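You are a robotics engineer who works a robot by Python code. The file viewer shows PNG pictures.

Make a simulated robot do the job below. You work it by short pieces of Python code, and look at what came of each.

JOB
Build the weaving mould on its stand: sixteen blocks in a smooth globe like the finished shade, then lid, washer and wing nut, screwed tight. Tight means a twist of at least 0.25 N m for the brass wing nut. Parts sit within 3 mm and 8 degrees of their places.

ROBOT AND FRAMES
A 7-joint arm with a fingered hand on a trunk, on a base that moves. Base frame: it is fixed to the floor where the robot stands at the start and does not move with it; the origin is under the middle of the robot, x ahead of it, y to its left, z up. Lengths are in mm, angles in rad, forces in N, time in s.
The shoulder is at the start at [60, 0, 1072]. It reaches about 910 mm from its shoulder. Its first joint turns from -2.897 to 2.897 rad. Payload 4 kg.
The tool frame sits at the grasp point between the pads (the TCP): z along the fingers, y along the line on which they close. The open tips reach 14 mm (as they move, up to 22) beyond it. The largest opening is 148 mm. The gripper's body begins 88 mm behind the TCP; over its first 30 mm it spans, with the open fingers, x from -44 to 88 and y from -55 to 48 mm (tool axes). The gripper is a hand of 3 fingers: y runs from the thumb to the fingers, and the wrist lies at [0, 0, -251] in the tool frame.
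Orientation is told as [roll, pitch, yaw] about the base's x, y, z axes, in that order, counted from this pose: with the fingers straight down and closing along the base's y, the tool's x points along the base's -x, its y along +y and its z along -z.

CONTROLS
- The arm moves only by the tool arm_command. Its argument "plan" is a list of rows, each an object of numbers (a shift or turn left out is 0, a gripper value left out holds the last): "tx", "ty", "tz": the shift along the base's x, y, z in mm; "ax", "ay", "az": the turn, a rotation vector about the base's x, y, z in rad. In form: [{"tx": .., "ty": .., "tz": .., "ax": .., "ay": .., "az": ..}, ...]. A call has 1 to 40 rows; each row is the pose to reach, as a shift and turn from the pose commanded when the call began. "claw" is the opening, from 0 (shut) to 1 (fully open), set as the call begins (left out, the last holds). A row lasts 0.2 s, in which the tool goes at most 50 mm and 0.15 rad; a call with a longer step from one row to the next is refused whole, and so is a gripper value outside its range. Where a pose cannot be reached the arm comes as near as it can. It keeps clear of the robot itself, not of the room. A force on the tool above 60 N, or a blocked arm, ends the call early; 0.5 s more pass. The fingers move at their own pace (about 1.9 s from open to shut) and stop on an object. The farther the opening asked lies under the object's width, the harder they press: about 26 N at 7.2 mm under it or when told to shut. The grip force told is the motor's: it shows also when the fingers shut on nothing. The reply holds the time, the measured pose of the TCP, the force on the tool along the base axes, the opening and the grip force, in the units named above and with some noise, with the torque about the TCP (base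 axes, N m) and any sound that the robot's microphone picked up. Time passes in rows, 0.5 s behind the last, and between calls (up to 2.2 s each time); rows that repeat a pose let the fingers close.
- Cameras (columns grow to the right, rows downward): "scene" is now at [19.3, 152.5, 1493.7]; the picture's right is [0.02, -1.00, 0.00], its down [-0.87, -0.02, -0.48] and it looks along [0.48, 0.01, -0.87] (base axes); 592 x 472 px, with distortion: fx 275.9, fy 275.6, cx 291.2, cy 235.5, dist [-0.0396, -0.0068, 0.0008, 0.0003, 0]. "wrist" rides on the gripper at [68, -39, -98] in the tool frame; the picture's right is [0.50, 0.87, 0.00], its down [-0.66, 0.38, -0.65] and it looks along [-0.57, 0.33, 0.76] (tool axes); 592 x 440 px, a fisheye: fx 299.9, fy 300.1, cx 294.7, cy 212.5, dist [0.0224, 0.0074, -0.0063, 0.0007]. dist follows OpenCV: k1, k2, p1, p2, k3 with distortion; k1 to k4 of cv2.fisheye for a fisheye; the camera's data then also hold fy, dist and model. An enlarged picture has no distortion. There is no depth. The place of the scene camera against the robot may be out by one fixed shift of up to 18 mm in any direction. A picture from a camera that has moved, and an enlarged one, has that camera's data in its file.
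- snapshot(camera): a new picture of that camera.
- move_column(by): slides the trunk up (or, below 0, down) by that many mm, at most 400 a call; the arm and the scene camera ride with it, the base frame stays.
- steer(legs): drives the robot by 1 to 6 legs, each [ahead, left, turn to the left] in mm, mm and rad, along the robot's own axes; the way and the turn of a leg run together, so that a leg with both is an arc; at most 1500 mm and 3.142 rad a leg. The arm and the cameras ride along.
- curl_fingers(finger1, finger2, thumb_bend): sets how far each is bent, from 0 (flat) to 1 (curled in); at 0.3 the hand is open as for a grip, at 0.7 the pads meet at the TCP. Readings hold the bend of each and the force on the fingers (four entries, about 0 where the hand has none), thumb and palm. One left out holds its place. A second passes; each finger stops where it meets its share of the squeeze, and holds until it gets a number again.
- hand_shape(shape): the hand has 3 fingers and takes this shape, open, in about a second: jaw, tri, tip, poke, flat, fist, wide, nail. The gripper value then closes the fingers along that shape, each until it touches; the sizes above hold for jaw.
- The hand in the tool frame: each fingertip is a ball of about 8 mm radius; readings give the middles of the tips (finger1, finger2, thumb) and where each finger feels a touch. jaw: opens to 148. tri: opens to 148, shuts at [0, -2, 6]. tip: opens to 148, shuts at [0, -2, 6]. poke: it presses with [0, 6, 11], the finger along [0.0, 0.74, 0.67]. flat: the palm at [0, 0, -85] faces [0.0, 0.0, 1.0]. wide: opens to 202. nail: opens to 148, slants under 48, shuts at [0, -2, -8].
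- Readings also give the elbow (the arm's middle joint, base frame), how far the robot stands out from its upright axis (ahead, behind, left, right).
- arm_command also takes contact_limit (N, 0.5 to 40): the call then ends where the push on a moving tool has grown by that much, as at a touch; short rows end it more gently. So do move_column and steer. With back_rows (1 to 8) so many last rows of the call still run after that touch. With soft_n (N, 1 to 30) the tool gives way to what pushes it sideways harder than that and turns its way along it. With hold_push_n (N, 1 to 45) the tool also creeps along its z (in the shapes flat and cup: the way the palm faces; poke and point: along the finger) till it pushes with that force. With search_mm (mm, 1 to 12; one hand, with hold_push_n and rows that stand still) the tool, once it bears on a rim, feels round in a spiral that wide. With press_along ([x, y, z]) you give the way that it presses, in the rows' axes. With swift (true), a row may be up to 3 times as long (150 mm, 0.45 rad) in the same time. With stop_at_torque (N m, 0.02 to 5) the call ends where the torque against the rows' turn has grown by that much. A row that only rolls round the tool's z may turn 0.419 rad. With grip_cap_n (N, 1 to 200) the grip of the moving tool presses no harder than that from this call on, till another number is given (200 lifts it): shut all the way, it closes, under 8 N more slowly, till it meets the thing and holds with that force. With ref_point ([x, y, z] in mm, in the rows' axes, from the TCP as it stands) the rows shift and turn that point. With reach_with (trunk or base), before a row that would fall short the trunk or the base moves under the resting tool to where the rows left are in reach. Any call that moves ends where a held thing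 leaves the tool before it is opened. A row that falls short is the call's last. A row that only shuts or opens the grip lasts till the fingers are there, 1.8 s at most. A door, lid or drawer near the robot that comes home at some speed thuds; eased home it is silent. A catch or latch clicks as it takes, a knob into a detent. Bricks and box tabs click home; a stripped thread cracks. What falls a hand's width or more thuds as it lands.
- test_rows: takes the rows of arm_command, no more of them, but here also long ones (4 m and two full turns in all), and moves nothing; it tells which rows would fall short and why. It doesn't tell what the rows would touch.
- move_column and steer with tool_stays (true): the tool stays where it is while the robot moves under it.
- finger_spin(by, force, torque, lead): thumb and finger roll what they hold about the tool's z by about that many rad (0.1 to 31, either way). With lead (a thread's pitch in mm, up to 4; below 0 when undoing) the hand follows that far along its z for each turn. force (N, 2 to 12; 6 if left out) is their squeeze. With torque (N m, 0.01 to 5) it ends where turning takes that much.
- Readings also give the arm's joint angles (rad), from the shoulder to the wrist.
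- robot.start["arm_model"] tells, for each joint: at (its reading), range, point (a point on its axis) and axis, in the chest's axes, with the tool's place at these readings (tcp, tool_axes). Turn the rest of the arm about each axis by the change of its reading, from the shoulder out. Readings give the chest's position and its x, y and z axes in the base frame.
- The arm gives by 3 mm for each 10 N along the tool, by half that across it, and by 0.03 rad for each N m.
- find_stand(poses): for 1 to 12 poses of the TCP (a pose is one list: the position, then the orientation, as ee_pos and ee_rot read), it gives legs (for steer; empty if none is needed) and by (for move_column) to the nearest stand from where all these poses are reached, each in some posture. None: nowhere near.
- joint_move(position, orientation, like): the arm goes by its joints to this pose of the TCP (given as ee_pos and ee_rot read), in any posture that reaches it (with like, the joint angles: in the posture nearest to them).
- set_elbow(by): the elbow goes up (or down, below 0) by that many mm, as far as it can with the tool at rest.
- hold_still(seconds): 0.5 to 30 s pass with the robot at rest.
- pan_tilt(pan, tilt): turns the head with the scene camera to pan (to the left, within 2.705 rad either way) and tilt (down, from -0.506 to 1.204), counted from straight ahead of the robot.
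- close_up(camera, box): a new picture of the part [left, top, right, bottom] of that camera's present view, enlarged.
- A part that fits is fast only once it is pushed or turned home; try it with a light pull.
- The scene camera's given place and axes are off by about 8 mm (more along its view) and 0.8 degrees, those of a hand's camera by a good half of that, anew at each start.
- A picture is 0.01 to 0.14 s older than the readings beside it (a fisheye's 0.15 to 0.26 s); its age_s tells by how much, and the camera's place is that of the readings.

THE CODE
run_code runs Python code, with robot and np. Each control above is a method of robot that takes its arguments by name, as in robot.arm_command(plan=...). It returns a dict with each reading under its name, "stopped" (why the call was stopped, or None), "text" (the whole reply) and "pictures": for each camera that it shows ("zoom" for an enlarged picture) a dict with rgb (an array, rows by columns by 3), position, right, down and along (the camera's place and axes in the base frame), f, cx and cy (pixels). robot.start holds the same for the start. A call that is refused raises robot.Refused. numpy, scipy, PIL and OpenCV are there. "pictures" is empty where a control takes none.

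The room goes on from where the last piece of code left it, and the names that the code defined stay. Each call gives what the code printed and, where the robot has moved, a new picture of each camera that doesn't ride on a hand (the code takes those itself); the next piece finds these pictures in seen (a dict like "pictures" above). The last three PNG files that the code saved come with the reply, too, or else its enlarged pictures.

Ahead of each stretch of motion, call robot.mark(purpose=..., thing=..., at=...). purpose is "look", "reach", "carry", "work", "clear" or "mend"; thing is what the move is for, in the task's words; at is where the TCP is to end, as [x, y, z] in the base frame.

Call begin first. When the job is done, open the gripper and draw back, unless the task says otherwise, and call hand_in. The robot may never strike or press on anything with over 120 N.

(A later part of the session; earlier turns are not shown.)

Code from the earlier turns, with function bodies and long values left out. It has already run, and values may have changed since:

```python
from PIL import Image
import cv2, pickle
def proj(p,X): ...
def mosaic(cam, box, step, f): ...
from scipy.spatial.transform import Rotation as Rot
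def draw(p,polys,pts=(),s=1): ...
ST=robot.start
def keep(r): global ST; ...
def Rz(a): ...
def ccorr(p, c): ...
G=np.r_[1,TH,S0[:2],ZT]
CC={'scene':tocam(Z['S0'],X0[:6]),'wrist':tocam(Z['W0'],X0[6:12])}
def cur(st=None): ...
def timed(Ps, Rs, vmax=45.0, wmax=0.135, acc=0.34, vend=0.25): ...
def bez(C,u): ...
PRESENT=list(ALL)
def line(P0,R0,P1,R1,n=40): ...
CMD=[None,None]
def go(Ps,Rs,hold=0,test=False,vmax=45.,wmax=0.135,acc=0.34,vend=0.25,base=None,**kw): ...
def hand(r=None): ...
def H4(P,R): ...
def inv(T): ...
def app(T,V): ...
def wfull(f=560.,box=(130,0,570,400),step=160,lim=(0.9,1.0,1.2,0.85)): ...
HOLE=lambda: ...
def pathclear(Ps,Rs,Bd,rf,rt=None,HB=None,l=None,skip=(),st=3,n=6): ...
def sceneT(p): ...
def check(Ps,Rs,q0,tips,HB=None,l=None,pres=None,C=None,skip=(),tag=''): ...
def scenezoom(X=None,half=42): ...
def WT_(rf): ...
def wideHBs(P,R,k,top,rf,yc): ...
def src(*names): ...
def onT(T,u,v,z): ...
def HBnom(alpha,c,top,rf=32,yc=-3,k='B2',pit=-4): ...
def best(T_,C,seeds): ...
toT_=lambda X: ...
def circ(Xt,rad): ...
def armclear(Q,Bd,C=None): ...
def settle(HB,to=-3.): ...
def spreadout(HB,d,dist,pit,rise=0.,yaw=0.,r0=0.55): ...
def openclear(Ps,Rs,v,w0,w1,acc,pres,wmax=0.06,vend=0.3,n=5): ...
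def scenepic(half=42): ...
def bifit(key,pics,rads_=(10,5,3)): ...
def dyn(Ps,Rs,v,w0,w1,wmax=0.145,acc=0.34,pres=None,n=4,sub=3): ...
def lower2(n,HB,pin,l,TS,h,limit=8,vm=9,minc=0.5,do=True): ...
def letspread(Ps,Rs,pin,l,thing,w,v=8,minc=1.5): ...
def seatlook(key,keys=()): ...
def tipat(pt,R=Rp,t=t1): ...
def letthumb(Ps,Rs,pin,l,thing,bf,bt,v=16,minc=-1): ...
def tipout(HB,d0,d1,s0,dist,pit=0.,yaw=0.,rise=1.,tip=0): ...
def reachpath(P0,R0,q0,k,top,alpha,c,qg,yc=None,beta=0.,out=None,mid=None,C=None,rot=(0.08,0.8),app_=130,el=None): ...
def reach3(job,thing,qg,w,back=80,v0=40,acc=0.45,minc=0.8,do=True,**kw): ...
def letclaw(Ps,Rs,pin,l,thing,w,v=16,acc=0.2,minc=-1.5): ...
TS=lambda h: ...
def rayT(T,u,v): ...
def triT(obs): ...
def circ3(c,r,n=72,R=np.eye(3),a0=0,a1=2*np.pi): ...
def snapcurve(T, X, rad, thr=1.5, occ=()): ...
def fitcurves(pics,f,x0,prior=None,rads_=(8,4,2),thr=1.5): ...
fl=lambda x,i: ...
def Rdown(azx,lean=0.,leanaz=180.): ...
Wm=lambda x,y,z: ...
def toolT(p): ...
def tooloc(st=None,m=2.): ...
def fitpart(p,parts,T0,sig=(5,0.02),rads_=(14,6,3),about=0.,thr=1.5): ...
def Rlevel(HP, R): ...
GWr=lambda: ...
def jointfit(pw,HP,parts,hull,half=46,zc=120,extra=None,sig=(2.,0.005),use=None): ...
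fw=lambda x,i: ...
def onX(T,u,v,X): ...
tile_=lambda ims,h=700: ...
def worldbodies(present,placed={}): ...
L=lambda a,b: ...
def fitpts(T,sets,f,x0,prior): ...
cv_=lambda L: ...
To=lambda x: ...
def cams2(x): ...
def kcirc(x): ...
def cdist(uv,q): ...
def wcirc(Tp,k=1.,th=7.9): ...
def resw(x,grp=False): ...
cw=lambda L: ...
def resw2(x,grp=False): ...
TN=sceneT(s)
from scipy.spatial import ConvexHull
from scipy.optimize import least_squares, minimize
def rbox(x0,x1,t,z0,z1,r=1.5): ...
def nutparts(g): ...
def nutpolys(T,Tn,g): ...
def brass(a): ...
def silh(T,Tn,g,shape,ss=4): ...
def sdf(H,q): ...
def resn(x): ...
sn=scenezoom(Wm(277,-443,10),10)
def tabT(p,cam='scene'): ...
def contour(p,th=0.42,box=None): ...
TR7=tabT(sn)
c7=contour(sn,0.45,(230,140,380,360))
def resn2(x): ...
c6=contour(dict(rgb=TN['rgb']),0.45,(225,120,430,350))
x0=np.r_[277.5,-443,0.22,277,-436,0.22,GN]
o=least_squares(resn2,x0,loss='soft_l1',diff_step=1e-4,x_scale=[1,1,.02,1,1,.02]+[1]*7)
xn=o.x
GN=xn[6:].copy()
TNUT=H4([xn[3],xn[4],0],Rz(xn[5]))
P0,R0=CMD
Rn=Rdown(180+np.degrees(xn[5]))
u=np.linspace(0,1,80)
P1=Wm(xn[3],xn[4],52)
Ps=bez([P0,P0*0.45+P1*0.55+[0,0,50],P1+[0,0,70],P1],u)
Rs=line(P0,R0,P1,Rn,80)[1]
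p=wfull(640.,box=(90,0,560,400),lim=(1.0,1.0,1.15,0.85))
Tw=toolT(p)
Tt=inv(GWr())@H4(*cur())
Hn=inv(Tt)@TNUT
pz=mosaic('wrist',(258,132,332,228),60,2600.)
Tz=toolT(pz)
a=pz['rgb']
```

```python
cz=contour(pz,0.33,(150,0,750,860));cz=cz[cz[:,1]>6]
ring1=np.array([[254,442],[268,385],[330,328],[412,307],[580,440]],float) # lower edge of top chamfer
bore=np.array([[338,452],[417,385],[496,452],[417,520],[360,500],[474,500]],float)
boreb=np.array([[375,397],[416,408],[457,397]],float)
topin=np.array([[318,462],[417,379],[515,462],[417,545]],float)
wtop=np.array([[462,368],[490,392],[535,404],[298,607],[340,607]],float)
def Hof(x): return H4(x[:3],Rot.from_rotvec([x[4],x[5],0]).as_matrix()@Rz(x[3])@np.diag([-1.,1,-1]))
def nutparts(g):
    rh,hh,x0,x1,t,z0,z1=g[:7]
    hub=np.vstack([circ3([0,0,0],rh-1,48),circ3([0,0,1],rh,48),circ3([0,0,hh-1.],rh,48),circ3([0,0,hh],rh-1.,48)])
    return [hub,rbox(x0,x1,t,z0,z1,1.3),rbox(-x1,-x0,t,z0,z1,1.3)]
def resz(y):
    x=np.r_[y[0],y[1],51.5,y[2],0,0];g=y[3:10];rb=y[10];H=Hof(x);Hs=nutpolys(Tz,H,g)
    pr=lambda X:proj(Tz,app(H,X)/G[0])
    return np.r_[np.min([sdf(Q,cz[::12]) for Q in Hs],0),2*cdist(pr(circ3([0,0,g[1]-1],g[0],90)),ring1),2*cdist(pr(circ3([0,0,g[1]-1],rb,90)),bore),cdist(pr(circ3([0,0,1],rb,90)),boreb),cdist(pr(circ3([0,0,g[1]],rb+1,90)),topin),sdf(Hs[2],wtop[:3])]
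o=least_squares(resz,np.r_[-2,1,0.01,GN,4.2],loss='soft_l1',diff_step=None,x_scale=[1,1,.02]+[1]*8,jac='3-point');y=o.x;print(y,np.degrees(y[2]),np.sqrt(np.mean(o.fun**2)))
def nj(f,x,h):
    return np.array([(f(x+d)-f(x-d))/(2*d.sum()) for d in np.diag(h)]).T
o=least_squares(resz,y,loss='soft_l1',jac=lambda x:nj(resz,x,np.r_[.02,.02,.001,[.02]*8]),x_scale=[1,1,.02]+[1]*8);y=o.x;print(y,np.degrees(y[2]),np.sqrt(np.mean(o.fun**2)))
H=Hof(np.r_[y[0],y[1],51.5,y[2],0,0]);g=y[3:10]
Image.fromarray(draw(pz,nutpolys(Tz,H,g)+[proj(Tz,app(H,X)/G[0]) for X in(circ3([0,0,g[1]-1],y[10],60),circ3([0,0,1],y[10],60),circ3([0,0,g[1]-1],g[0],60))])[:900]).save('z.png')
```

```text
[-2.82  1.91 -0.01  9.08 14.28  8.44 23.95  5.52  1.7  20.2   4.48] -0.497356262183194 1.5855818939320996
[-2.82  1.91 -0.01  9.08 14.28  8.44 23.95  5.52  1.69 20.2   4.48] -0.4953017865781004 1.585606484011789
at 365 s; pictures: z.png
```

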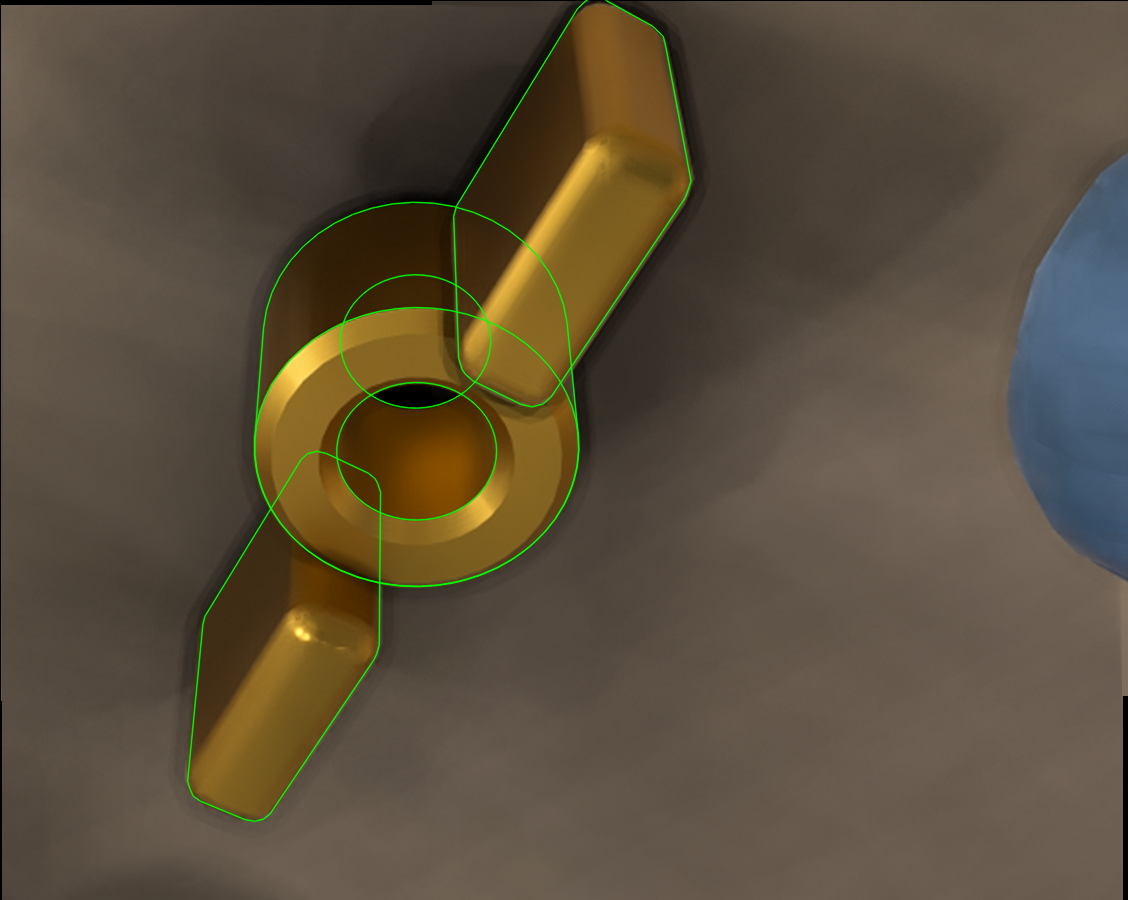

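```python
GN=np.r_[y[3:10]]*0.994;RB=4.45
P0,R0=CMD;Pc,Rc=cur()
P1=P0+Rc@np.array([-2.4,3.3,0])+[0,0,-34.0];R1=R0@Rz(y[2])
u=np.linspace(0,1,40);Ps=bez([P0,np.r_[P1[:2],P0[2]-8],np.r_[P1[:2],P0[2]-20],P1],u);Rs=line(P0,R0,P1,R1,40)[1]
go(Ps,Rs,hold=1,vmax=5.,acc=0.6,vend=0.5,contact_limit=2.)
hand()
def fitnut(x0,g=None,free=(0,1,2,3),box=None,save='z.png',th=0.33):
    g=GN if g is None else g
    H=Hof(x0);raw=robot.snapshot(camera='wrist')['pictures']['wrist']
    pz=mosaic('wrist',box or (240,140,350,290),70,1700.);T=toolT(pz);return pz,T
pz2,Tz2=fitnut(np.zeros(6))
Image.fromarray(draw(pz2,nutpolys(Tz2,Hof(np.r_[0,-1.7,16.5,0,0,0]),GN))).save('z.png');print(pz2['rgb'].shape)
```

```text
rows 9 stopped None t 367.6 err [-0.75 -0.08 -1.58] [0.07 0.23 0.17] F [-0.3, 0.3, -0.3] M [0.0, 0.01, -0.01] q [0.387, 1.278, 0.407, 0.796, -0.431, 1.134, -1.874] {}
{'width': 60.2, 'grip_force': 0.1, 'bend': [0.54, 0.54, 0.54], 'finger forces': [0.0, 0.0, 0.1, 0.1, 0.0, 0.0], 'fingertips': [[33.3, 19.5, 5.9], [-31.9, 18.0, 5.8], [0.0, -37.8, 6.5]]}
(1260, 795, 3)
at 368 s; pictures: scene, z.png
```

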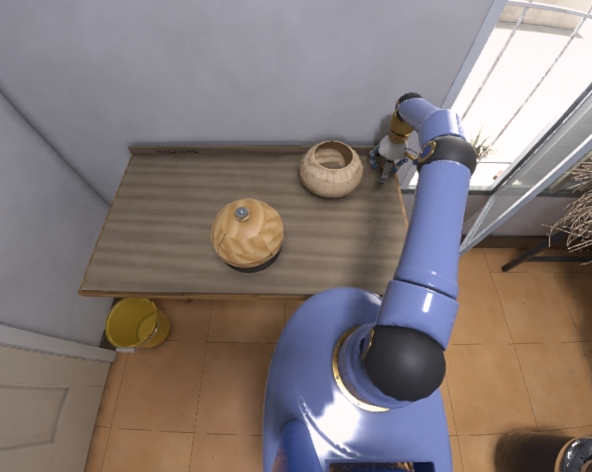

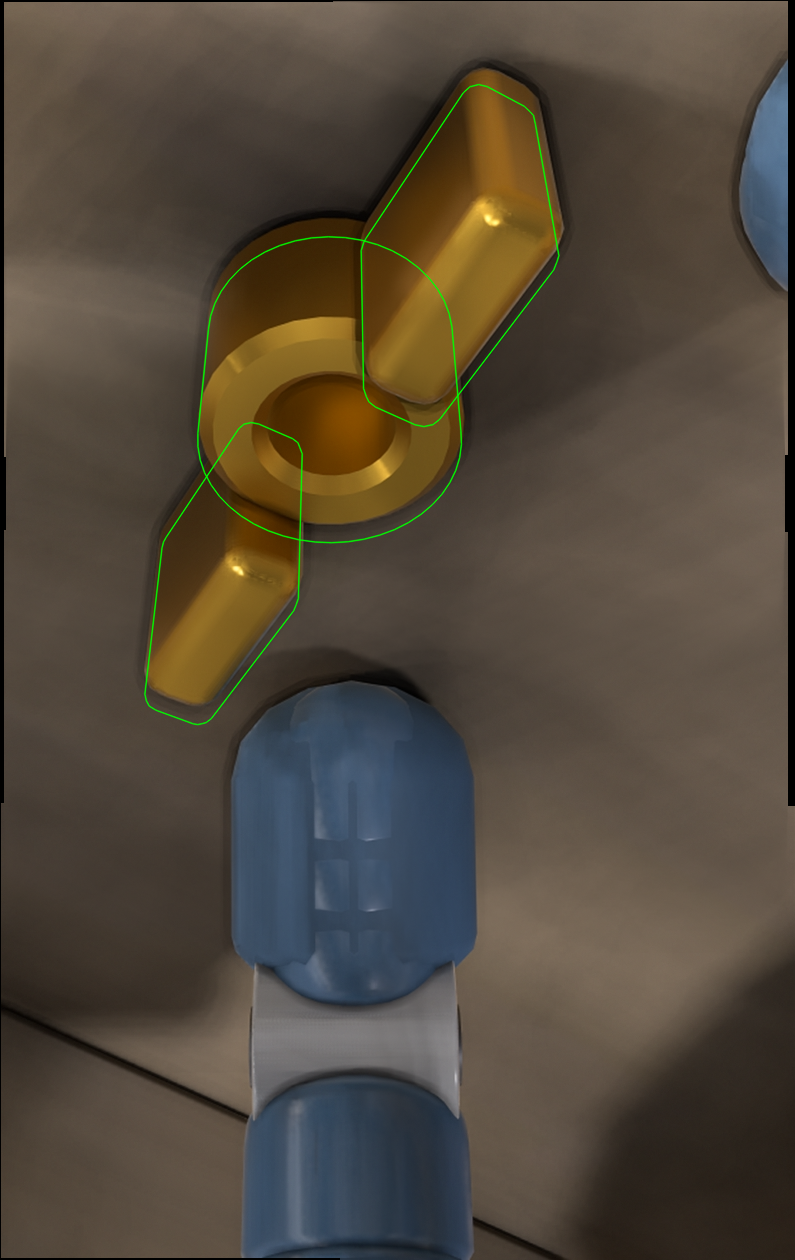

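```python
def nutcontour(p,th=0.33,roi=None):
    a=p['rgb'].astype(np.float32);m=cv2.GaussianBlur(brass(a).astype(np.float32),(0,0),1.0);mask=(m>th).astype(np.uint8)
    if roi is not None: mask*=roi
    cs,_=cv2.findContours(mask,cv2.RETR_EXTERNAL,cv2.CHAIN_APPROX_NONE);c=np.vstack([k[:,0] for k in cs if len(k)>150])
    blue=cv2.dilate((m<-0.08).astype(np.uint8),np.ones((15,15),np.uint8))
    return c[blue[c[:,1],c[:,0]]==0].astype(float)
def fitn(T,c,x0,free=(0,1,2,3),extra=None):
    x0=np.array(x0,float);free=list(free);h=np.array([.02,.02,.02,.001,.001,.001])[free]
    def f(v):
        x=x0.copy();x[free]=v;H=Hof(x);Hs=nutpolys(T,H,GN);r=np.min([sdf(Q,c) for Q in Hs],0)
        return r if extra is None else np.r_[r,extra(H)]
    o=least_squares(f,x0[free],loss='soft_l1',jac=lambda v:nj(f,v,h),x_scale=h*50);x=x0.copy();x[free]=o.x
    return x,float(np.median(np.abs(o.fun)))
c=nutcontour(pz2)[::8]
x,e=fitn(Tz2,c,[1,-2,17,0,0,0]);print(x[:3],np.degrees(x[3:]),e,'read z',cur()[0][2]-G[4])
Image.fromarray(draw(pz2,nutpolys(Tz2,Hof(x),GN),[c])[:800]).save('z.png')
```

```text
[ 0.73 -1.97 17.76] [0.22 0.   0.  ] 0.7178917472067565 read z 16.423104163921153
at 368 s; pictures: z.png
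```

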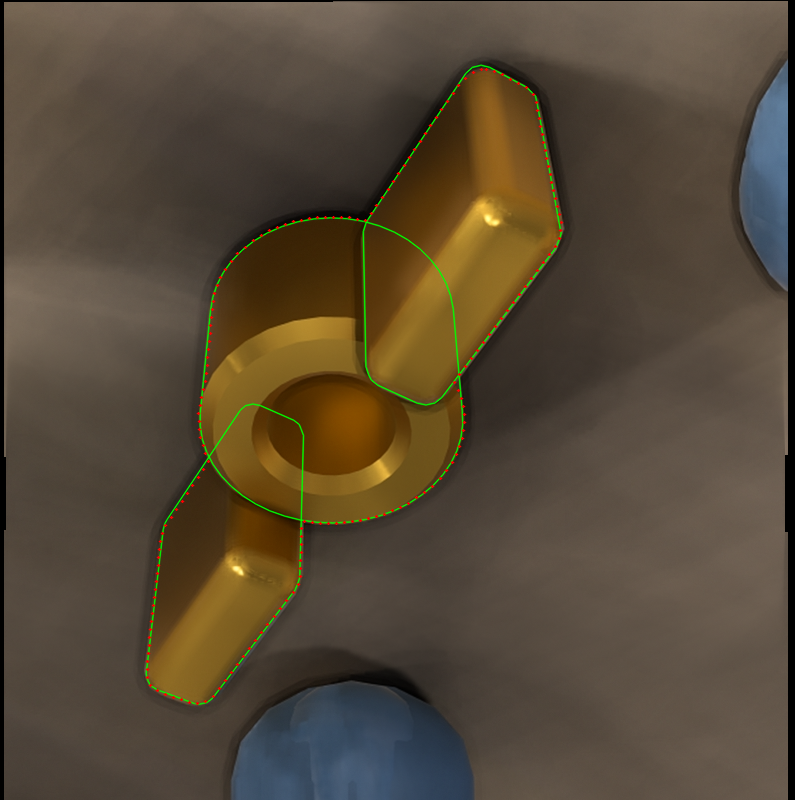

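```python
P0,R0=CMD;d=R0@np.array([0.5,-0.1,0.8])
row=dict(tx=d[0],ty=d[1],tz=d[2])
r=keep(robot.arm_command(plan=[row]*5,claw=0,grip_cap_n=10));CMD[0]=P0+d
print(r['stopped'],r['time_s'],r['wrist_force']);hand()
pz2,Tz2=fitnut(np.zeros(6));c=nutcontour(pz2)[::8]
x,e=fitn(Tz2,c,[0,-2,17,0,0,0],free=range(6));print(x[:3],np.degrees(x[3:]),e,'read z',cur()[0][2]-G[4])
Image.fromarray(draw(pz2,nutpolys(Tz2,Hof(x),GN),[c])[:1000]).save('z.png')
```

```text
None 370.4 [-0.5, -0.6, 0.1]
{'width': 16.5, 'grip_force': 7.4, 'bend': [0.67, 0.68, 0.65], 'finger forces': [5.3, 4.7, 0.0, 0.0, 6.7, 0.1], 'fingertips': [[11.8, 8.3, 4.3], [-11.4, 7.0, 4.8], [-0.1, -16.7, 5.8]], 'touch': [[8.4, 3.5, 4.5], [-5.6, 2.9, 5.1], [-0.3, -10.6, 4.8]]}
[ 2.69 -2.67 13.87] [ 1.89 -1.01  6.81] 1.886183441815606 read z 15.923104163921153
at 370 s; pictures: scene, z.png
```

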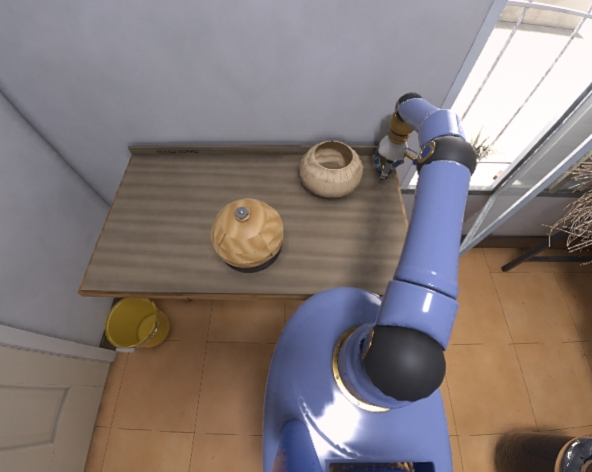

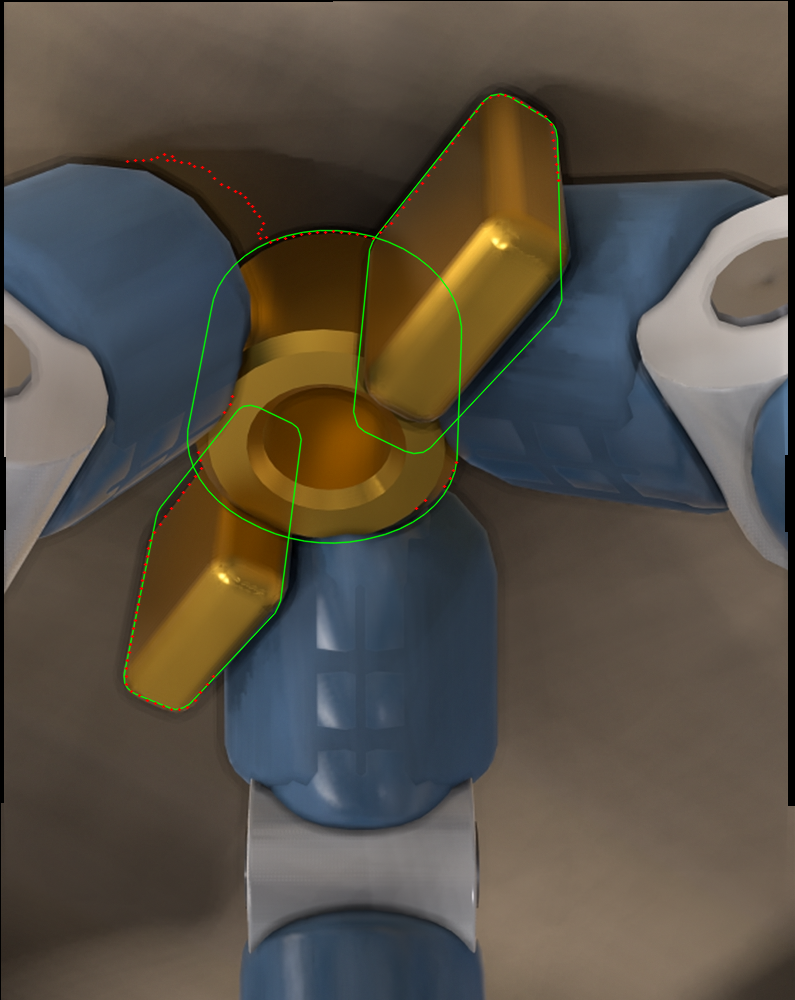

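```python
from scipy.ndimage import map_coordinates
def nutedges(T,H,p):
    # visible model edge samples: (3D point in nut frame, image point, normal)
    g=GN;parts=nutparts(g);a=p['rgb'].astype(np.float32);m=cv2.GaussianBlur(brass(a).astype(np.float32),(0,0),1.0)
    blue=cv2.dilate((m<-0.08).astype(np.uint8),np.ones((5,5),np.uint8))
    pr=lambda X:proj(T,app(H,X)/G[0]);cam=app(inv(H),(T['position']*G[0])[None])[0]
    def hidden(X,own):
        d=cam-X;d/=np.linalg.norm(d,axis=1)[:,None];h=np.zeros(len(X),bool)
        for s in np.arange(0.3,45,0.4):
            Y=X+d*s
            if own!=0: h|=(np.hypot(Y[:,0],Y[:,1])<g[0]+0.25)&(Y[:,2]>0)&(Y[:,2]<g[1]+0.25)
            for k,sg in((1,1),(2,-1)):
                if own!=k: h|=(Y[:,0]*sg>g[2]-0.25)&(Y[:,0]*sg<g[3]+0.25)&(np.abs(Y[:,1])<g[4]/2+0.25)&(Y[:,2]>g[5]-0.25)&(Y[:,2]<g[6]+0.25)
        return h
    out=[]
    def add(X,own,w):
        q=pr(X);t=np.roll(q,-1,0)-np.roll(q,1,0);n=np.c_[t[:,1],-t[:,0]];n/=np.linalg.norm(n,axis=1)[:,None]+1e-9
        ok=~hidden(X,own)&(q[:,0]>20)&(q[:,1]>20)&(q[:,0]<a.shape[1]-20)&(q[:,1]<a.shape[0]-20)
        for i in np.where(ok)[0]:
            if not blue[int(q[i,1]),int(q[i,0])]: out.append((X[i],q[i],n[i],w))
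    for k,V in enumerate(parts):
        hv=V[ConvexHull(pr(V)).vertices];L=np.r_[0,np.cumsum(np.linalg.norm(np.diff(pr(np.r_[hv,hv[:1]]),axis=0),axis=1))]
        s=np.linspace(0,L[-1],70,endpoint=False);add(np.c_[[np.interp(s,L,np.r_[hv,hv[:1]][:,j]) for j in range(3)]].T,k,1.)
    for z,r in RINGS: add(circ3([0,0,z],r,36),0,1.)
    return out
RINGS=[(GN[1]-1,GN[0]),(GN[1],RB+1),(GN[1],GN[0]-1)]
def fitne(T,p,x0,free=range(6),rads=(14,9,5,3,3),prior=None):
    x=np.array(x0,float);free=list(free);h=np.array([.02,.02,.02,.001,.001,.001])[free]
    A=cv2.GaussianBlur(np.log(p['rgb'].astype(np.float32)+15),(0,0),1.2)
    for rad in rads:
        E=nutedges(T,Hof(x),p);X=np.array([e[0] for e in E]);q=np.array([e[1] for e in E]);n=np.array([e[2] for e in E])
        s=np.arange(-rad-1,rad+1.01,0.5);S=q[:,None]+n[:,None]*s[None,:,None]
        V=np.stack([map_coordinates(A[...,k],[S[...,1],S[...,0]],order=1) for k in range(3)],-1)
        gd=np.linalg.norm(V[:,4:]-V[:,:-4],axis=2)*np.exp(-0.5*(s[2:-2]/(rad*1.0))**2);j=gd.argmax(1);ok=gd.max(1)>0.06
        tg=(q+n*s[2:-2][j][:,None])[ok];X=X[ok];n=n[ok]
        def f(v):
            xx=x.copy();xx[free]=v;r=np.sum((proj(T,app(Hof(xx),X)/G[0])-tg)*n,1)
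            return r
        o=least_squares(f,x[free],loss='cauchy',f_scale=max(0.7,rad/5),jac=lambda v:nj(f,v,h),x_scale=h*50);x[free]=o.x
    return x,float(np.median(np.abs(o.fun))),tg
def shown(T,p,x,tg,name='z.png',crop=1000):
    H=Hof(x);Image.fromarray(draw(p,nutpolys(T,H,GN)+[proj(T,app(H,circ3([0,0,z],r,60))/G[0]) for z,r in RINGS],[tg])[:crop]).save(name)
x,e,tg=fitne(Tz2,pz2,[0.3,-2.2,16.8,0.04,0,0]);print(x[:3],np.degrees(x[3:]),e,len(tg));shown(Tz2,pz2,x,tg);XN=x.copy()
```

```text
[ 0.35 -1.47 16.48] [ 3.35 -2.64  0.1 ] 0.48260303761696344 178
at 370 s; pictures: z.png
```

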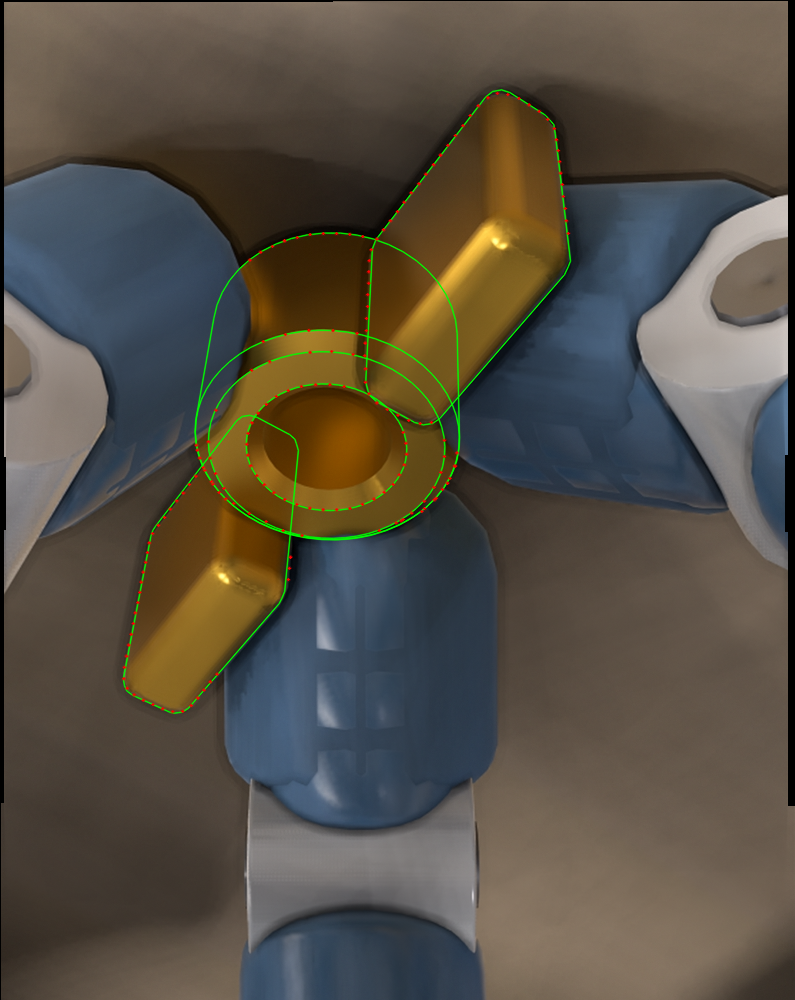

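```python
P0,R0=CMD[0].copy(),CMD[1].copy()
AZ0=292.;R1=Rdown(AZ0);Hn=Hof(XN)
P1=Wm(0,0,201)-R1@Hn[:3,3]
u=np.linspace(0,1,120)
Ps=bez([P0,P0+[0,0,110],Wm(215,-420,250),Wm(30,-120,262),P1+[0,0,35],P1],u)
v=Rot.from_matrix(R1@R0.T).as_rotvec();print(v)
ss=np.clip((u-0.12)/0.83,0,1);ss=ss*ss*(3-2*ss)*0.4+ss*0.6
Rs=[Rot.from_rotvec(v*s_).as_matrix()@R0 for s_ in ss]
check(Ps,Rs,np.array(ST['joint angles']),16.)
print(pathclear(Ps[10:],Rs[10:],worldbodies(PRESENT),16.))
a,b=timed(Ps,Rs,42.,0.14,0.22,0.2);print(len(a));print(((a-G[2:5])@Rz(G[1])).round(0))
print(go(Ps,Rs,test=True,vmax=42.,wmax=0.14,acc=0.22,vend=0.2))
```

```text
[0.   0.   1.73]
 rows 18 ik 0.0 margin 0.59 q [ 0.04  0.55  0.99  1.77 -0.52  1.1  -2.4 ] arm [('wall', 61), ('shade', 154), ('trunk', 291)]
     [('table', (6.7, 'h15', 0.0)), ('stud', (29.7, 'h47', 0.99)), ('rail', (42.8, 'h21', 0.0)), ('knob', (44.8, 'h15', 0.99)), ('shade', (47.6, 'h21', 0.0))]
[('stud', (29.7, 'h47', 0.99)), ('knob', (44.8, 'h15', 0.99)), ('table', (53.1, 'h15', 0.0)), ('lidon', (53.3, 'h15', 0.99)), ('shade', (53.9, 'h26', 0.0)), ('wall', (64.3, 'h21', 0.0))]
20
[[ 275. -436.   26.]
 [ 273. -436.   44.]
 [ 269. -433.   70.]
 [ 258. -424.  103.]
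 [ 241. -407.  135.]
 [ 221. -383.  162.]
 [ 200. -356.  183.]
 [ 178. -326.  200.]
 [ 156. -295.  213.]
 [ 135. -262.  224.]
 [ 114. -228.  232.]
 [  93. -194.  238.]
 [  73. -159.  242.]
 [  54. -123.  245.]
 [  36.  -87.  245.]
 [  19.  -52.  242.]
 [   8.  -26.  237.]
 [   2.  -10.  231.]
 [  -1.   -3.  225.]
 [  -1.   -0.  217.]]
(20, 'every row is in reach\nfingertips at the last pose, as now bent (base frame): [[596.0, 60.0, 973.0], [583.0, 79.0, 973.0], [609.0, 85.0, 972.0]]')
at 370 s; pictures: scene
```

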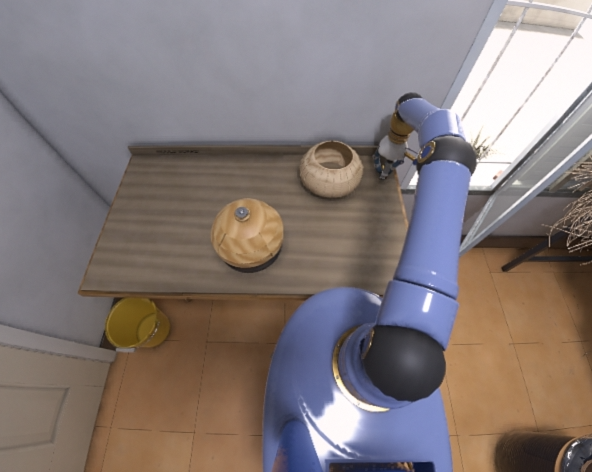

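```python
robot.mark(purpose='carry',thing='wing nut',at=list(Wm(0,0,194)))
go(Ps,Rs,hold=1,vmax=42.,wmax=0.14,acc=0.22,vend=0.2)
hand();print(ST["joints allow a turn about the tool's z of"] if "joints allow a turn about the tool's z of" in ST else '')
p=wfull(640.,box=(90,0,560,400),lim=(1.0,1.0,1.15,0.85));Image.fromarray(p['rgb']).save('w.png')
pz2,Tz2=fitnut(np.zeros(6),box=(240,100,350,280))
x,e,tg=fitne(Tz2,pz2,XN);print(x[:3],np.degrees(x[3:]),e,len(tg));shown(Tz2,pz2,x,tg,crop=1400)
s=scenezoom(Wm(0,0,190),18);Image.fromarray(s['rgb']).resize((1184,952),Image.BICUBIC).save('s.png')
```

```text
rows 21 stopped None t 375.0 err [-0.91 -0.56 -1.76] [ 0.15 -0.1   0.16] F [-0.7, 0.2, -1.1] M [-0.02, -0.02, -0.04] q [0.049, 0.555, 1.002, 1.784, -0.525, 1.093, -2.393] {}
{'width': 15.8, 'grip_force': 7.0, 'bend': [0.67, 0.68, 0.65], 'finger forces': [5.0, 5.1, 0.0, 0.1, 8.7, 0.0], 'fingertips': [[12.3, 6.9, 4.7], [-10.7, 5.8, 5.0], [-0.1, -16.7, 5.8]], 'touch': [[8.8, 2.8, 5.7], [-7.0, 2.1, 4.6], [0.7, -12.2, 6.3]]}
[5.934, -1.047]
[ 0.38 -2.18 17.  ] [ 3.31 -1.56  0.84] 0.4811431104498686 171
at 375 s; pictures: scene, w.png, z.png, s.png
```

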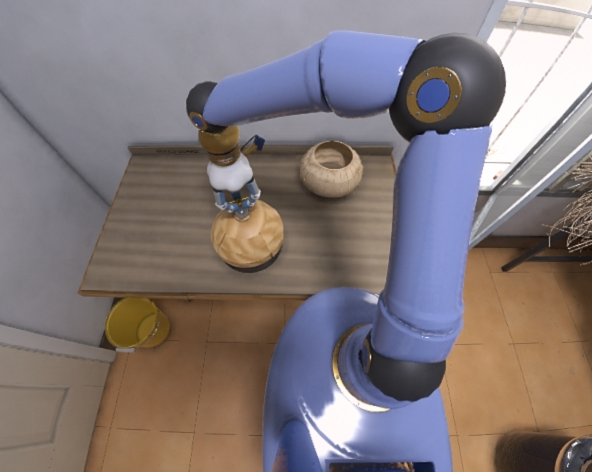

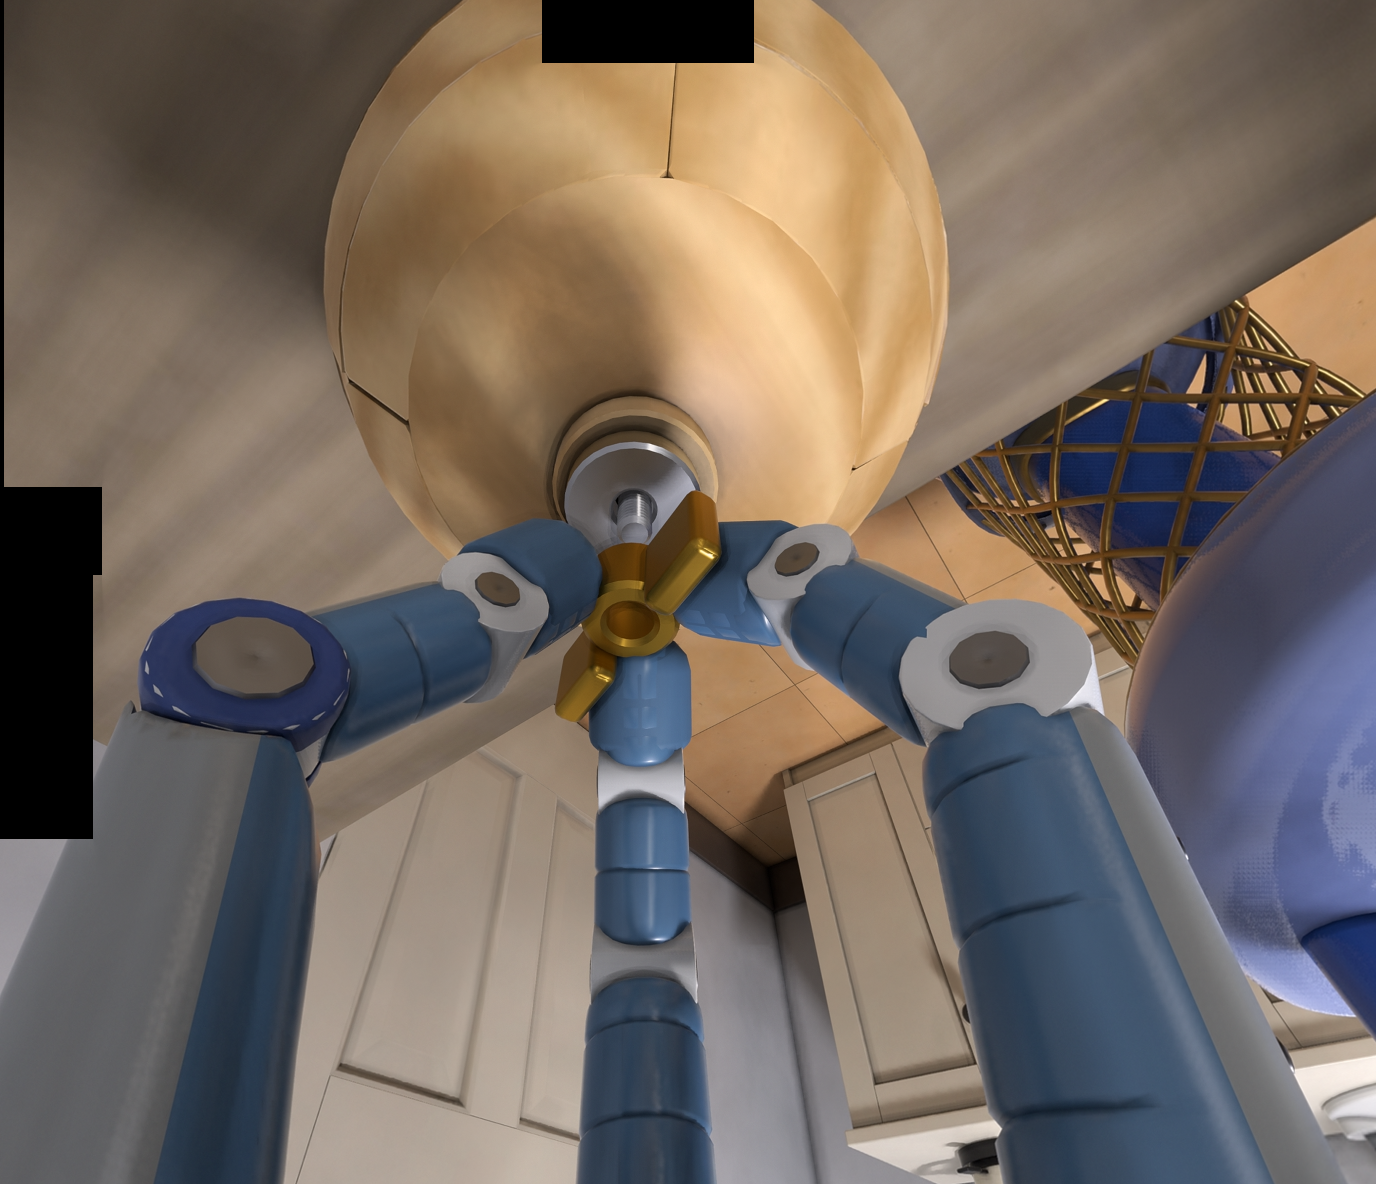

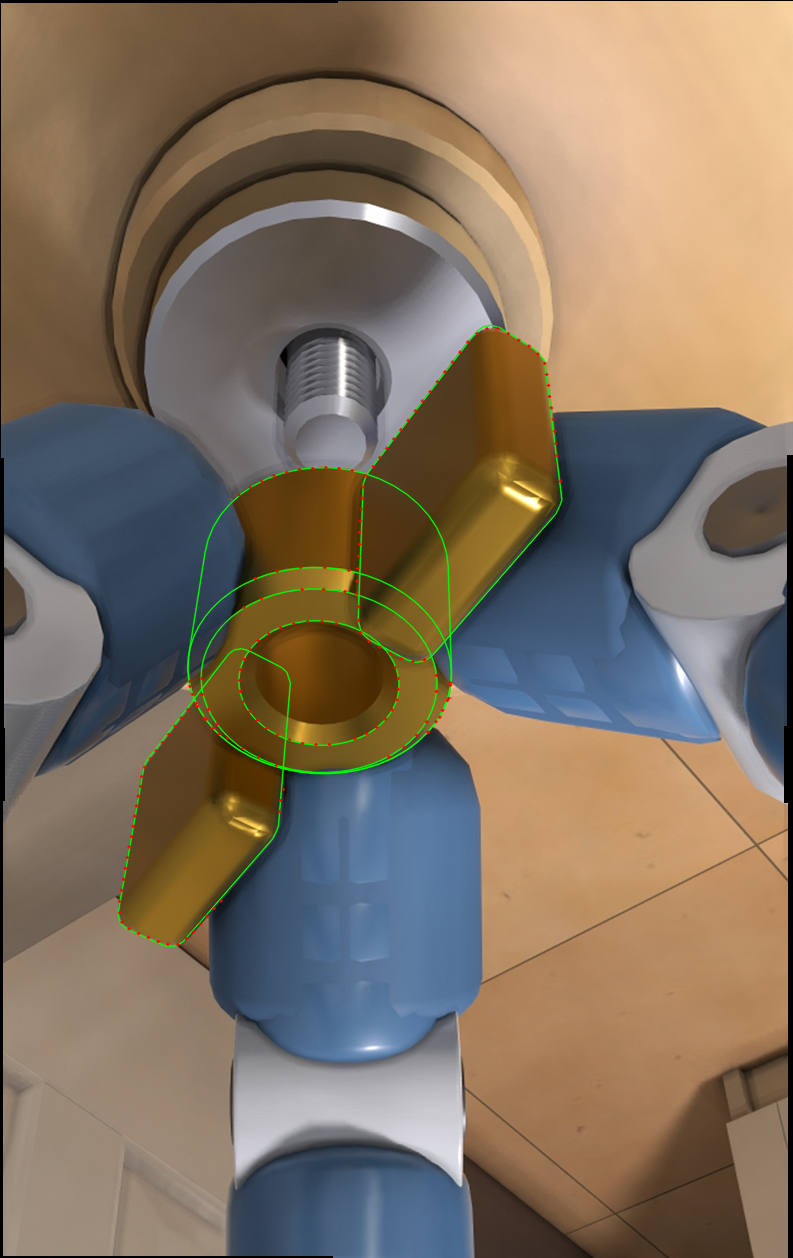

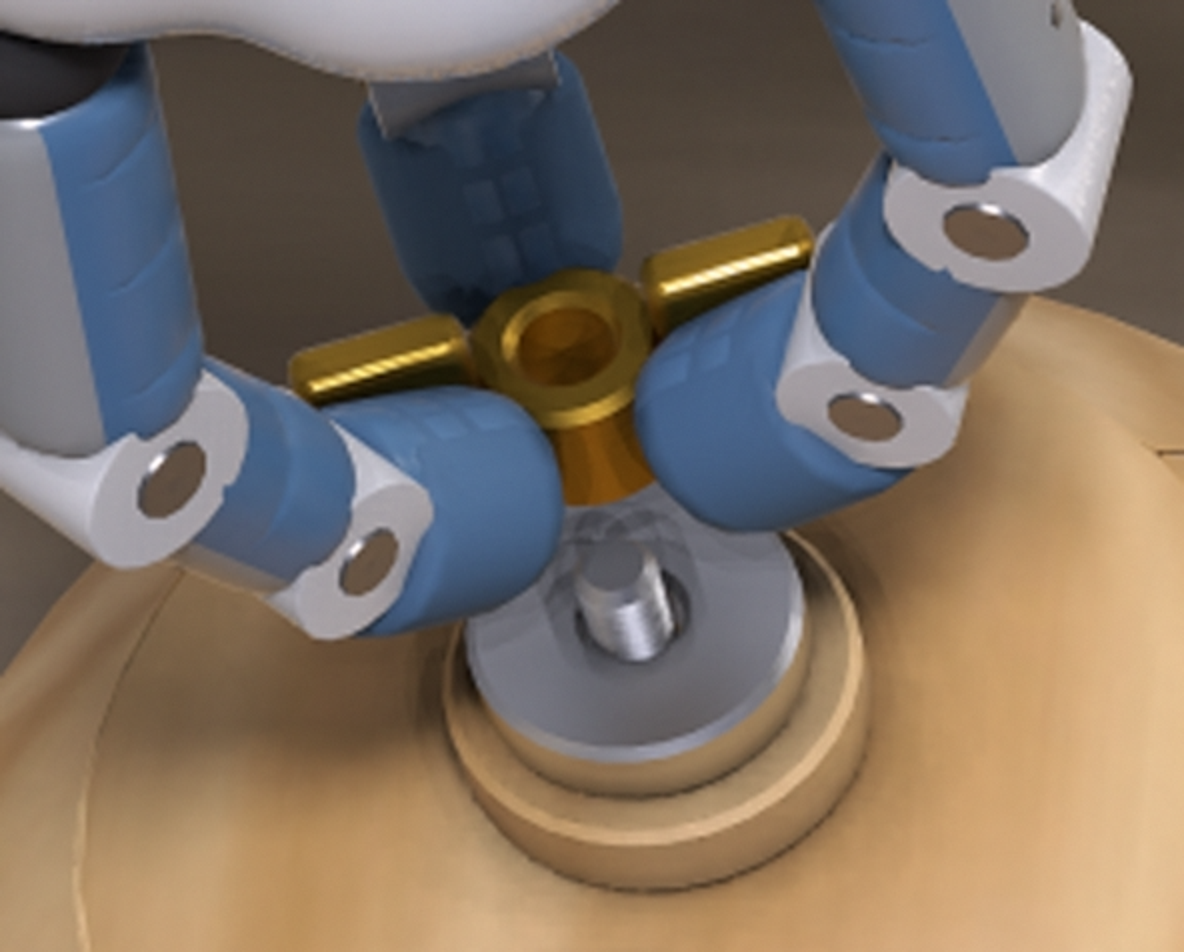

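```python
XN=x.copy();Hn=Hof(XN);Ts=sceneT(s)
def ringfit(T,p,cen,rings,Rm,rads=(10,6,3,3),excl=None,fitr=True):
    # fit the image position of concentric horizontal rings (shift across the ray only); returns centre and scale
    A=cv2.GaussianBlur(np.log(p['rgb'].astype(np.float32)+15),(0,0),1.0);x=np.r_[0,0,1.]
    base=np.vstack([circ3([0,0,z],r,48)[k] for z,r,k in rings]);tan=np.c_[-base[:,1],base[:,0],0*base[:,0]]*0.01
    pos=lambda x,B:proj(T,(cen+T['right']*x[0]+T['down']*x[1]+(B*[x[2],x[2],1])@Rm.T)/G[0])
    for rad in rads:
        q=pos(x,base);t=pos(x,base+tan)-q;n=np.c_[t[:,1],-t[:,0]];n/=np.linalg.norm(n,axis=1)[:,None]
        s_=np.arange(-rad-1,rad+1.01,0.25);S=q[:,None]+n[:,None]*s_[None,:,None]
        V=np.stack([map_coordinates(A[...,k],[S[...,1],S[...,0]],order=1) for k in range(3)],-1)
        gd=np.linalg.norm(V[:,8:]-V[:,:-8],axis=2)*np.exp(-0.5*(s_[4:-4]/rad)**2);tg=q+n*s_[4:-4][gd.argmax(1)][:,None]
        x=least_squares(lambda x:np.r_[np.sum((pos(x,base)-tg)*n,1),(x[2]-1)*(20 if fitr else 1e4)],x,loss='cauchy').x
    return cen+T['right']*x[0]+T['down']*x[1],x[2],pos(x,base),tg
Tt=inv(GWr())@H4(*cur());Rt=Tt[:3,:3]
def studfit(pw,ps,Hn,Rt):
    ow,dw=rayT(Tz2,*pw);top=app(Hn,np.array([[0,0,GN[1]]]))[0]
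    def f(v):
        t=v[:3];X=np.array([0,0,179.]);P=X-Rt@t
        a=proj(Ts,np.array([X,P+Rt@top])/G[0]);k=np.linalg.norm(Ts['position']*G[0]-X)/Ts['f']
        return np.r_[np.cross(t-ow,dw)/0.1,((a[1]-a[0])-(np.array(ps[1])-ps[0]))*k/0.2]
    o=least_squares(f,np.r_[0,0,38.]);t=o.x;P=np.array([0,0,179.])-Rt@t;return H4(P,Rt),o.fun
Tl,res=studfit((330,440),[((617+.5)/2-.5,(563+.5)/2-.5),((565+.5)/2-.5,(343+.5)/2-.5)],Hn,Rt)
print(res,'tool',Tl[:3,3],'read',Tt[:3,3]);print('nut',(Tl@Hn).round(3))
Li=inv(Tl);C=[circ3([0,0,179],3.2,60),circ3([0,0,177.5],4,60)]+wcirc(H4([0,0,162.1],np.eye(3)),0.992)[:2]+[circ3([0,0,169.1],15.72,60),circ3([0,0,161.1],19.8,60)]
Image.fromarray(draw(pz2,[proj(Tz2,app(Li,X)/G[0]) for X in C],s=1.5)[:900]).save('z.png')
Tsc=dict(Ts);sh=np.array([308.25,281.25])-proj(Ts,np.array([[0,0,179.]])/G[0])[0];Tsc['cx']+=sh[0];Tsc['cy']+=sh[1];print(sh)
Image.fromarray(draw(s,[proj(Tsc,X/G[0]) for X in C]+nutpolys(Tsc,Tl@Hn,GN)+[proj(Tsc,app(Tl@Hn,circ3([0,0,GN[1]],RB+1,40))/G[0])],s=2)).save('s.png')
```

```text
[-0.54  1.53 -0.72 -3.14 -0.84] tool [ -1.43  -1.1  215.14] read [ -2.52  -0.52 215.72]
nut [[ -0.32  -0.95   0.02   0.78]
 [  0.95  -0.32   0.02  -0.6 ]
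 [ -0.01   0.02   1.   198.15]
 [  0.     0.     0.     1.  ]]
[3.51 4.62]
at 375 s; pictures: z.png, s.png
```

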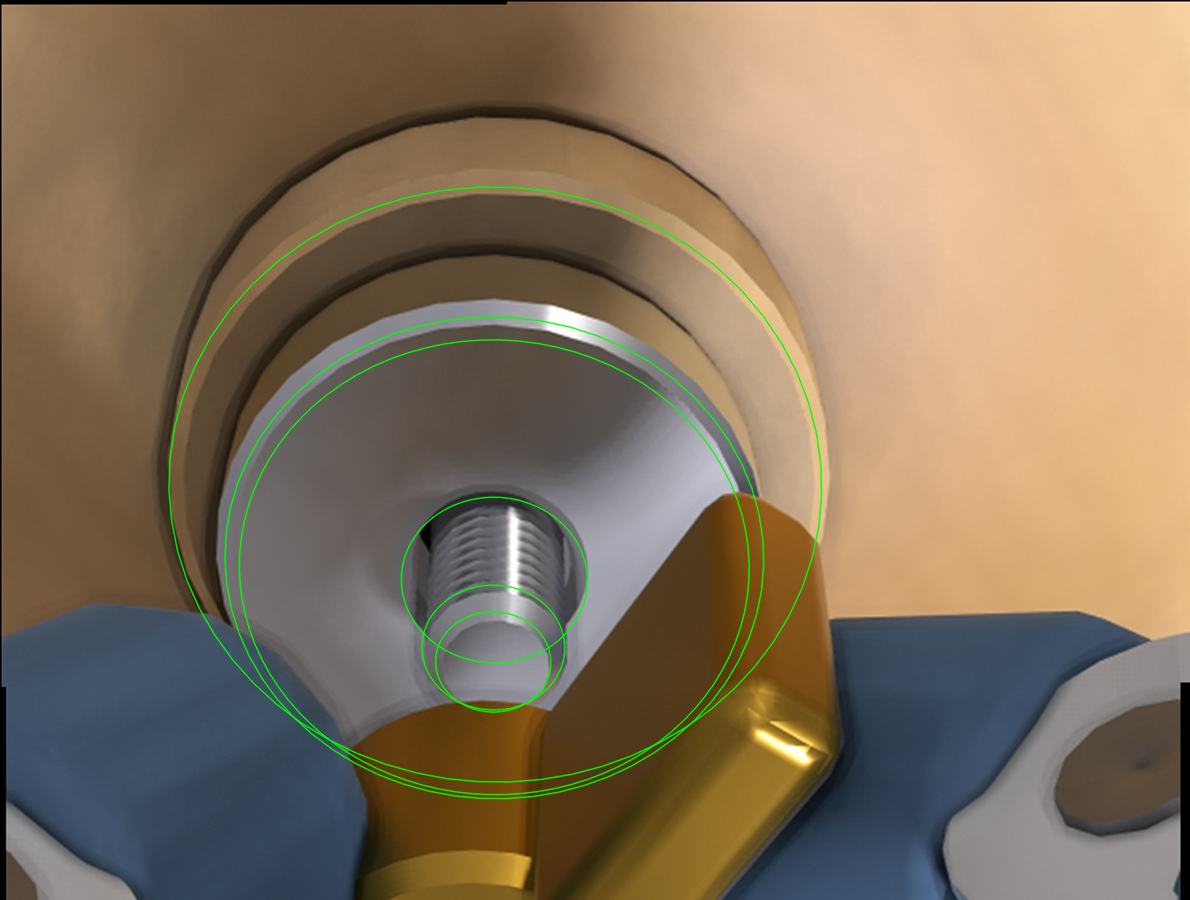

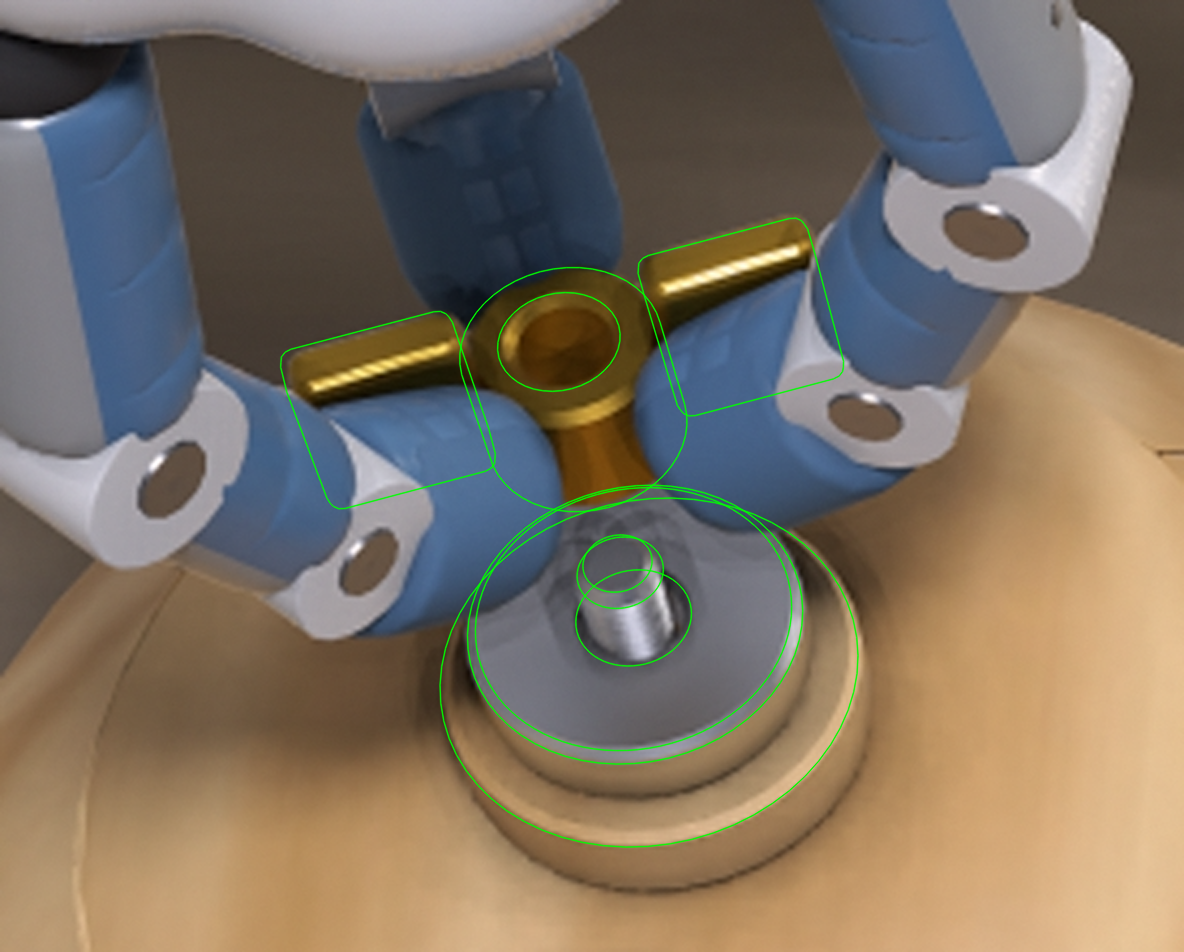

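```python
P0,R0=CMD[0].copy(),CMD[1].copy();Pr0=cur()[0];TL0=Tl.copy()
d=Rz(G[1])@np.array([-0.7,0.9,0])
rows=[dict(tx=d[0]*s_,ty=d[1]*s_,tz=z) for s_,z in [(0.6,-4),(1,-9),(1,-14),(1,-17),(1,-19),(1,-21),(1,-23),(1,-25),(1,-27),(1,-27)]]
r=keep(robot.arm_command(plan=rows,contact_limit=3.0))
print(r['text'])
CMD[:]=cur() if r['stopped'] else [P0+d+[0,0,-27],R0]
print((cur()[0]-Pr0)@Rz(G[1]))
def looknut(x0=None,half=18):
    global pz2,Tz2,s,Ts,XN
    pz2,Tz2=fitnut(np.zeros(6),box=(240,110,350,280))
    x,e,tg=fitne(Tz2,pz2,XN if x0 is None else x0);print('nut in tool',x[:3],np.degrees(x[3:]),round(e,2),len(tg));XN=x;shown(Tz2,pz2,x,tg,crop=1000)
    s=scenezoom(Wm(0,0,182),half);Ts=sceneT(s);Image.fromarray(s['rgb']).resize((1184,952),Image.BICUBIC).save('s.png')
looknut()
```

```text
time_s: 377.5
ee_pos: [593.5, 75.1, 952.8]
ee_rot: [-0.005, -0.002, 2.231]
wrist_force: [-1.1, -0.8, -0.1]
moment: [0.03, 0.0, 0.02]
width: 16.6
grip_force: 9.0
shape: jaw
bend: [0.67, 0.68, 0.65]
finger forces: [7.1, 7.3, 0.0, 0.1, 10.2, 0.0]
fingertips: [[12.3, 6.9, 4.7], [-10.7, 5.8, 5.0], [-0.4, -15.9, 5.0]]
touch: [[9.1, 3.1, 4.7], [-7.5, 2.0, 4.6], [-0.4, -10.9, 5.5]]
joint angles: [0.023, 0.588, 0.972, 1.817, -0.56, 1.038, -2.36]
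elbow: [537.3, -213.8, 1339.1]
joints allow a turn about the tool's z of: [6.283, -1.047]
trunk travel left (down, up): [-507.0, 83.0]
robot x, y, heading: [287.2, -310.8, 0.276]
stands out: [486.0, 345.0, 341.0, 314.0]
chest position: [287.4, -311.5, 1070.9]
chest axes: [[0.9628, 0.27, 0.0001], [-0.27, 0.9628, -0.0001], [-0.0001, 0.0, 1.0]]
head pan, tilt: [0.019, 1.065]
stopped in row 10: the force on the tool changed by as much as was asked; the commanded pose now lies on the row's line, as far along as the tool got
[ -0.61   0.79 -23.9 ]
nut in tool [ 0.45 -1.93 16.58] [ 3.41 -0.28 -0.01] 0.48 164
at 377 s; pictures: scene, z.png, s.png
```

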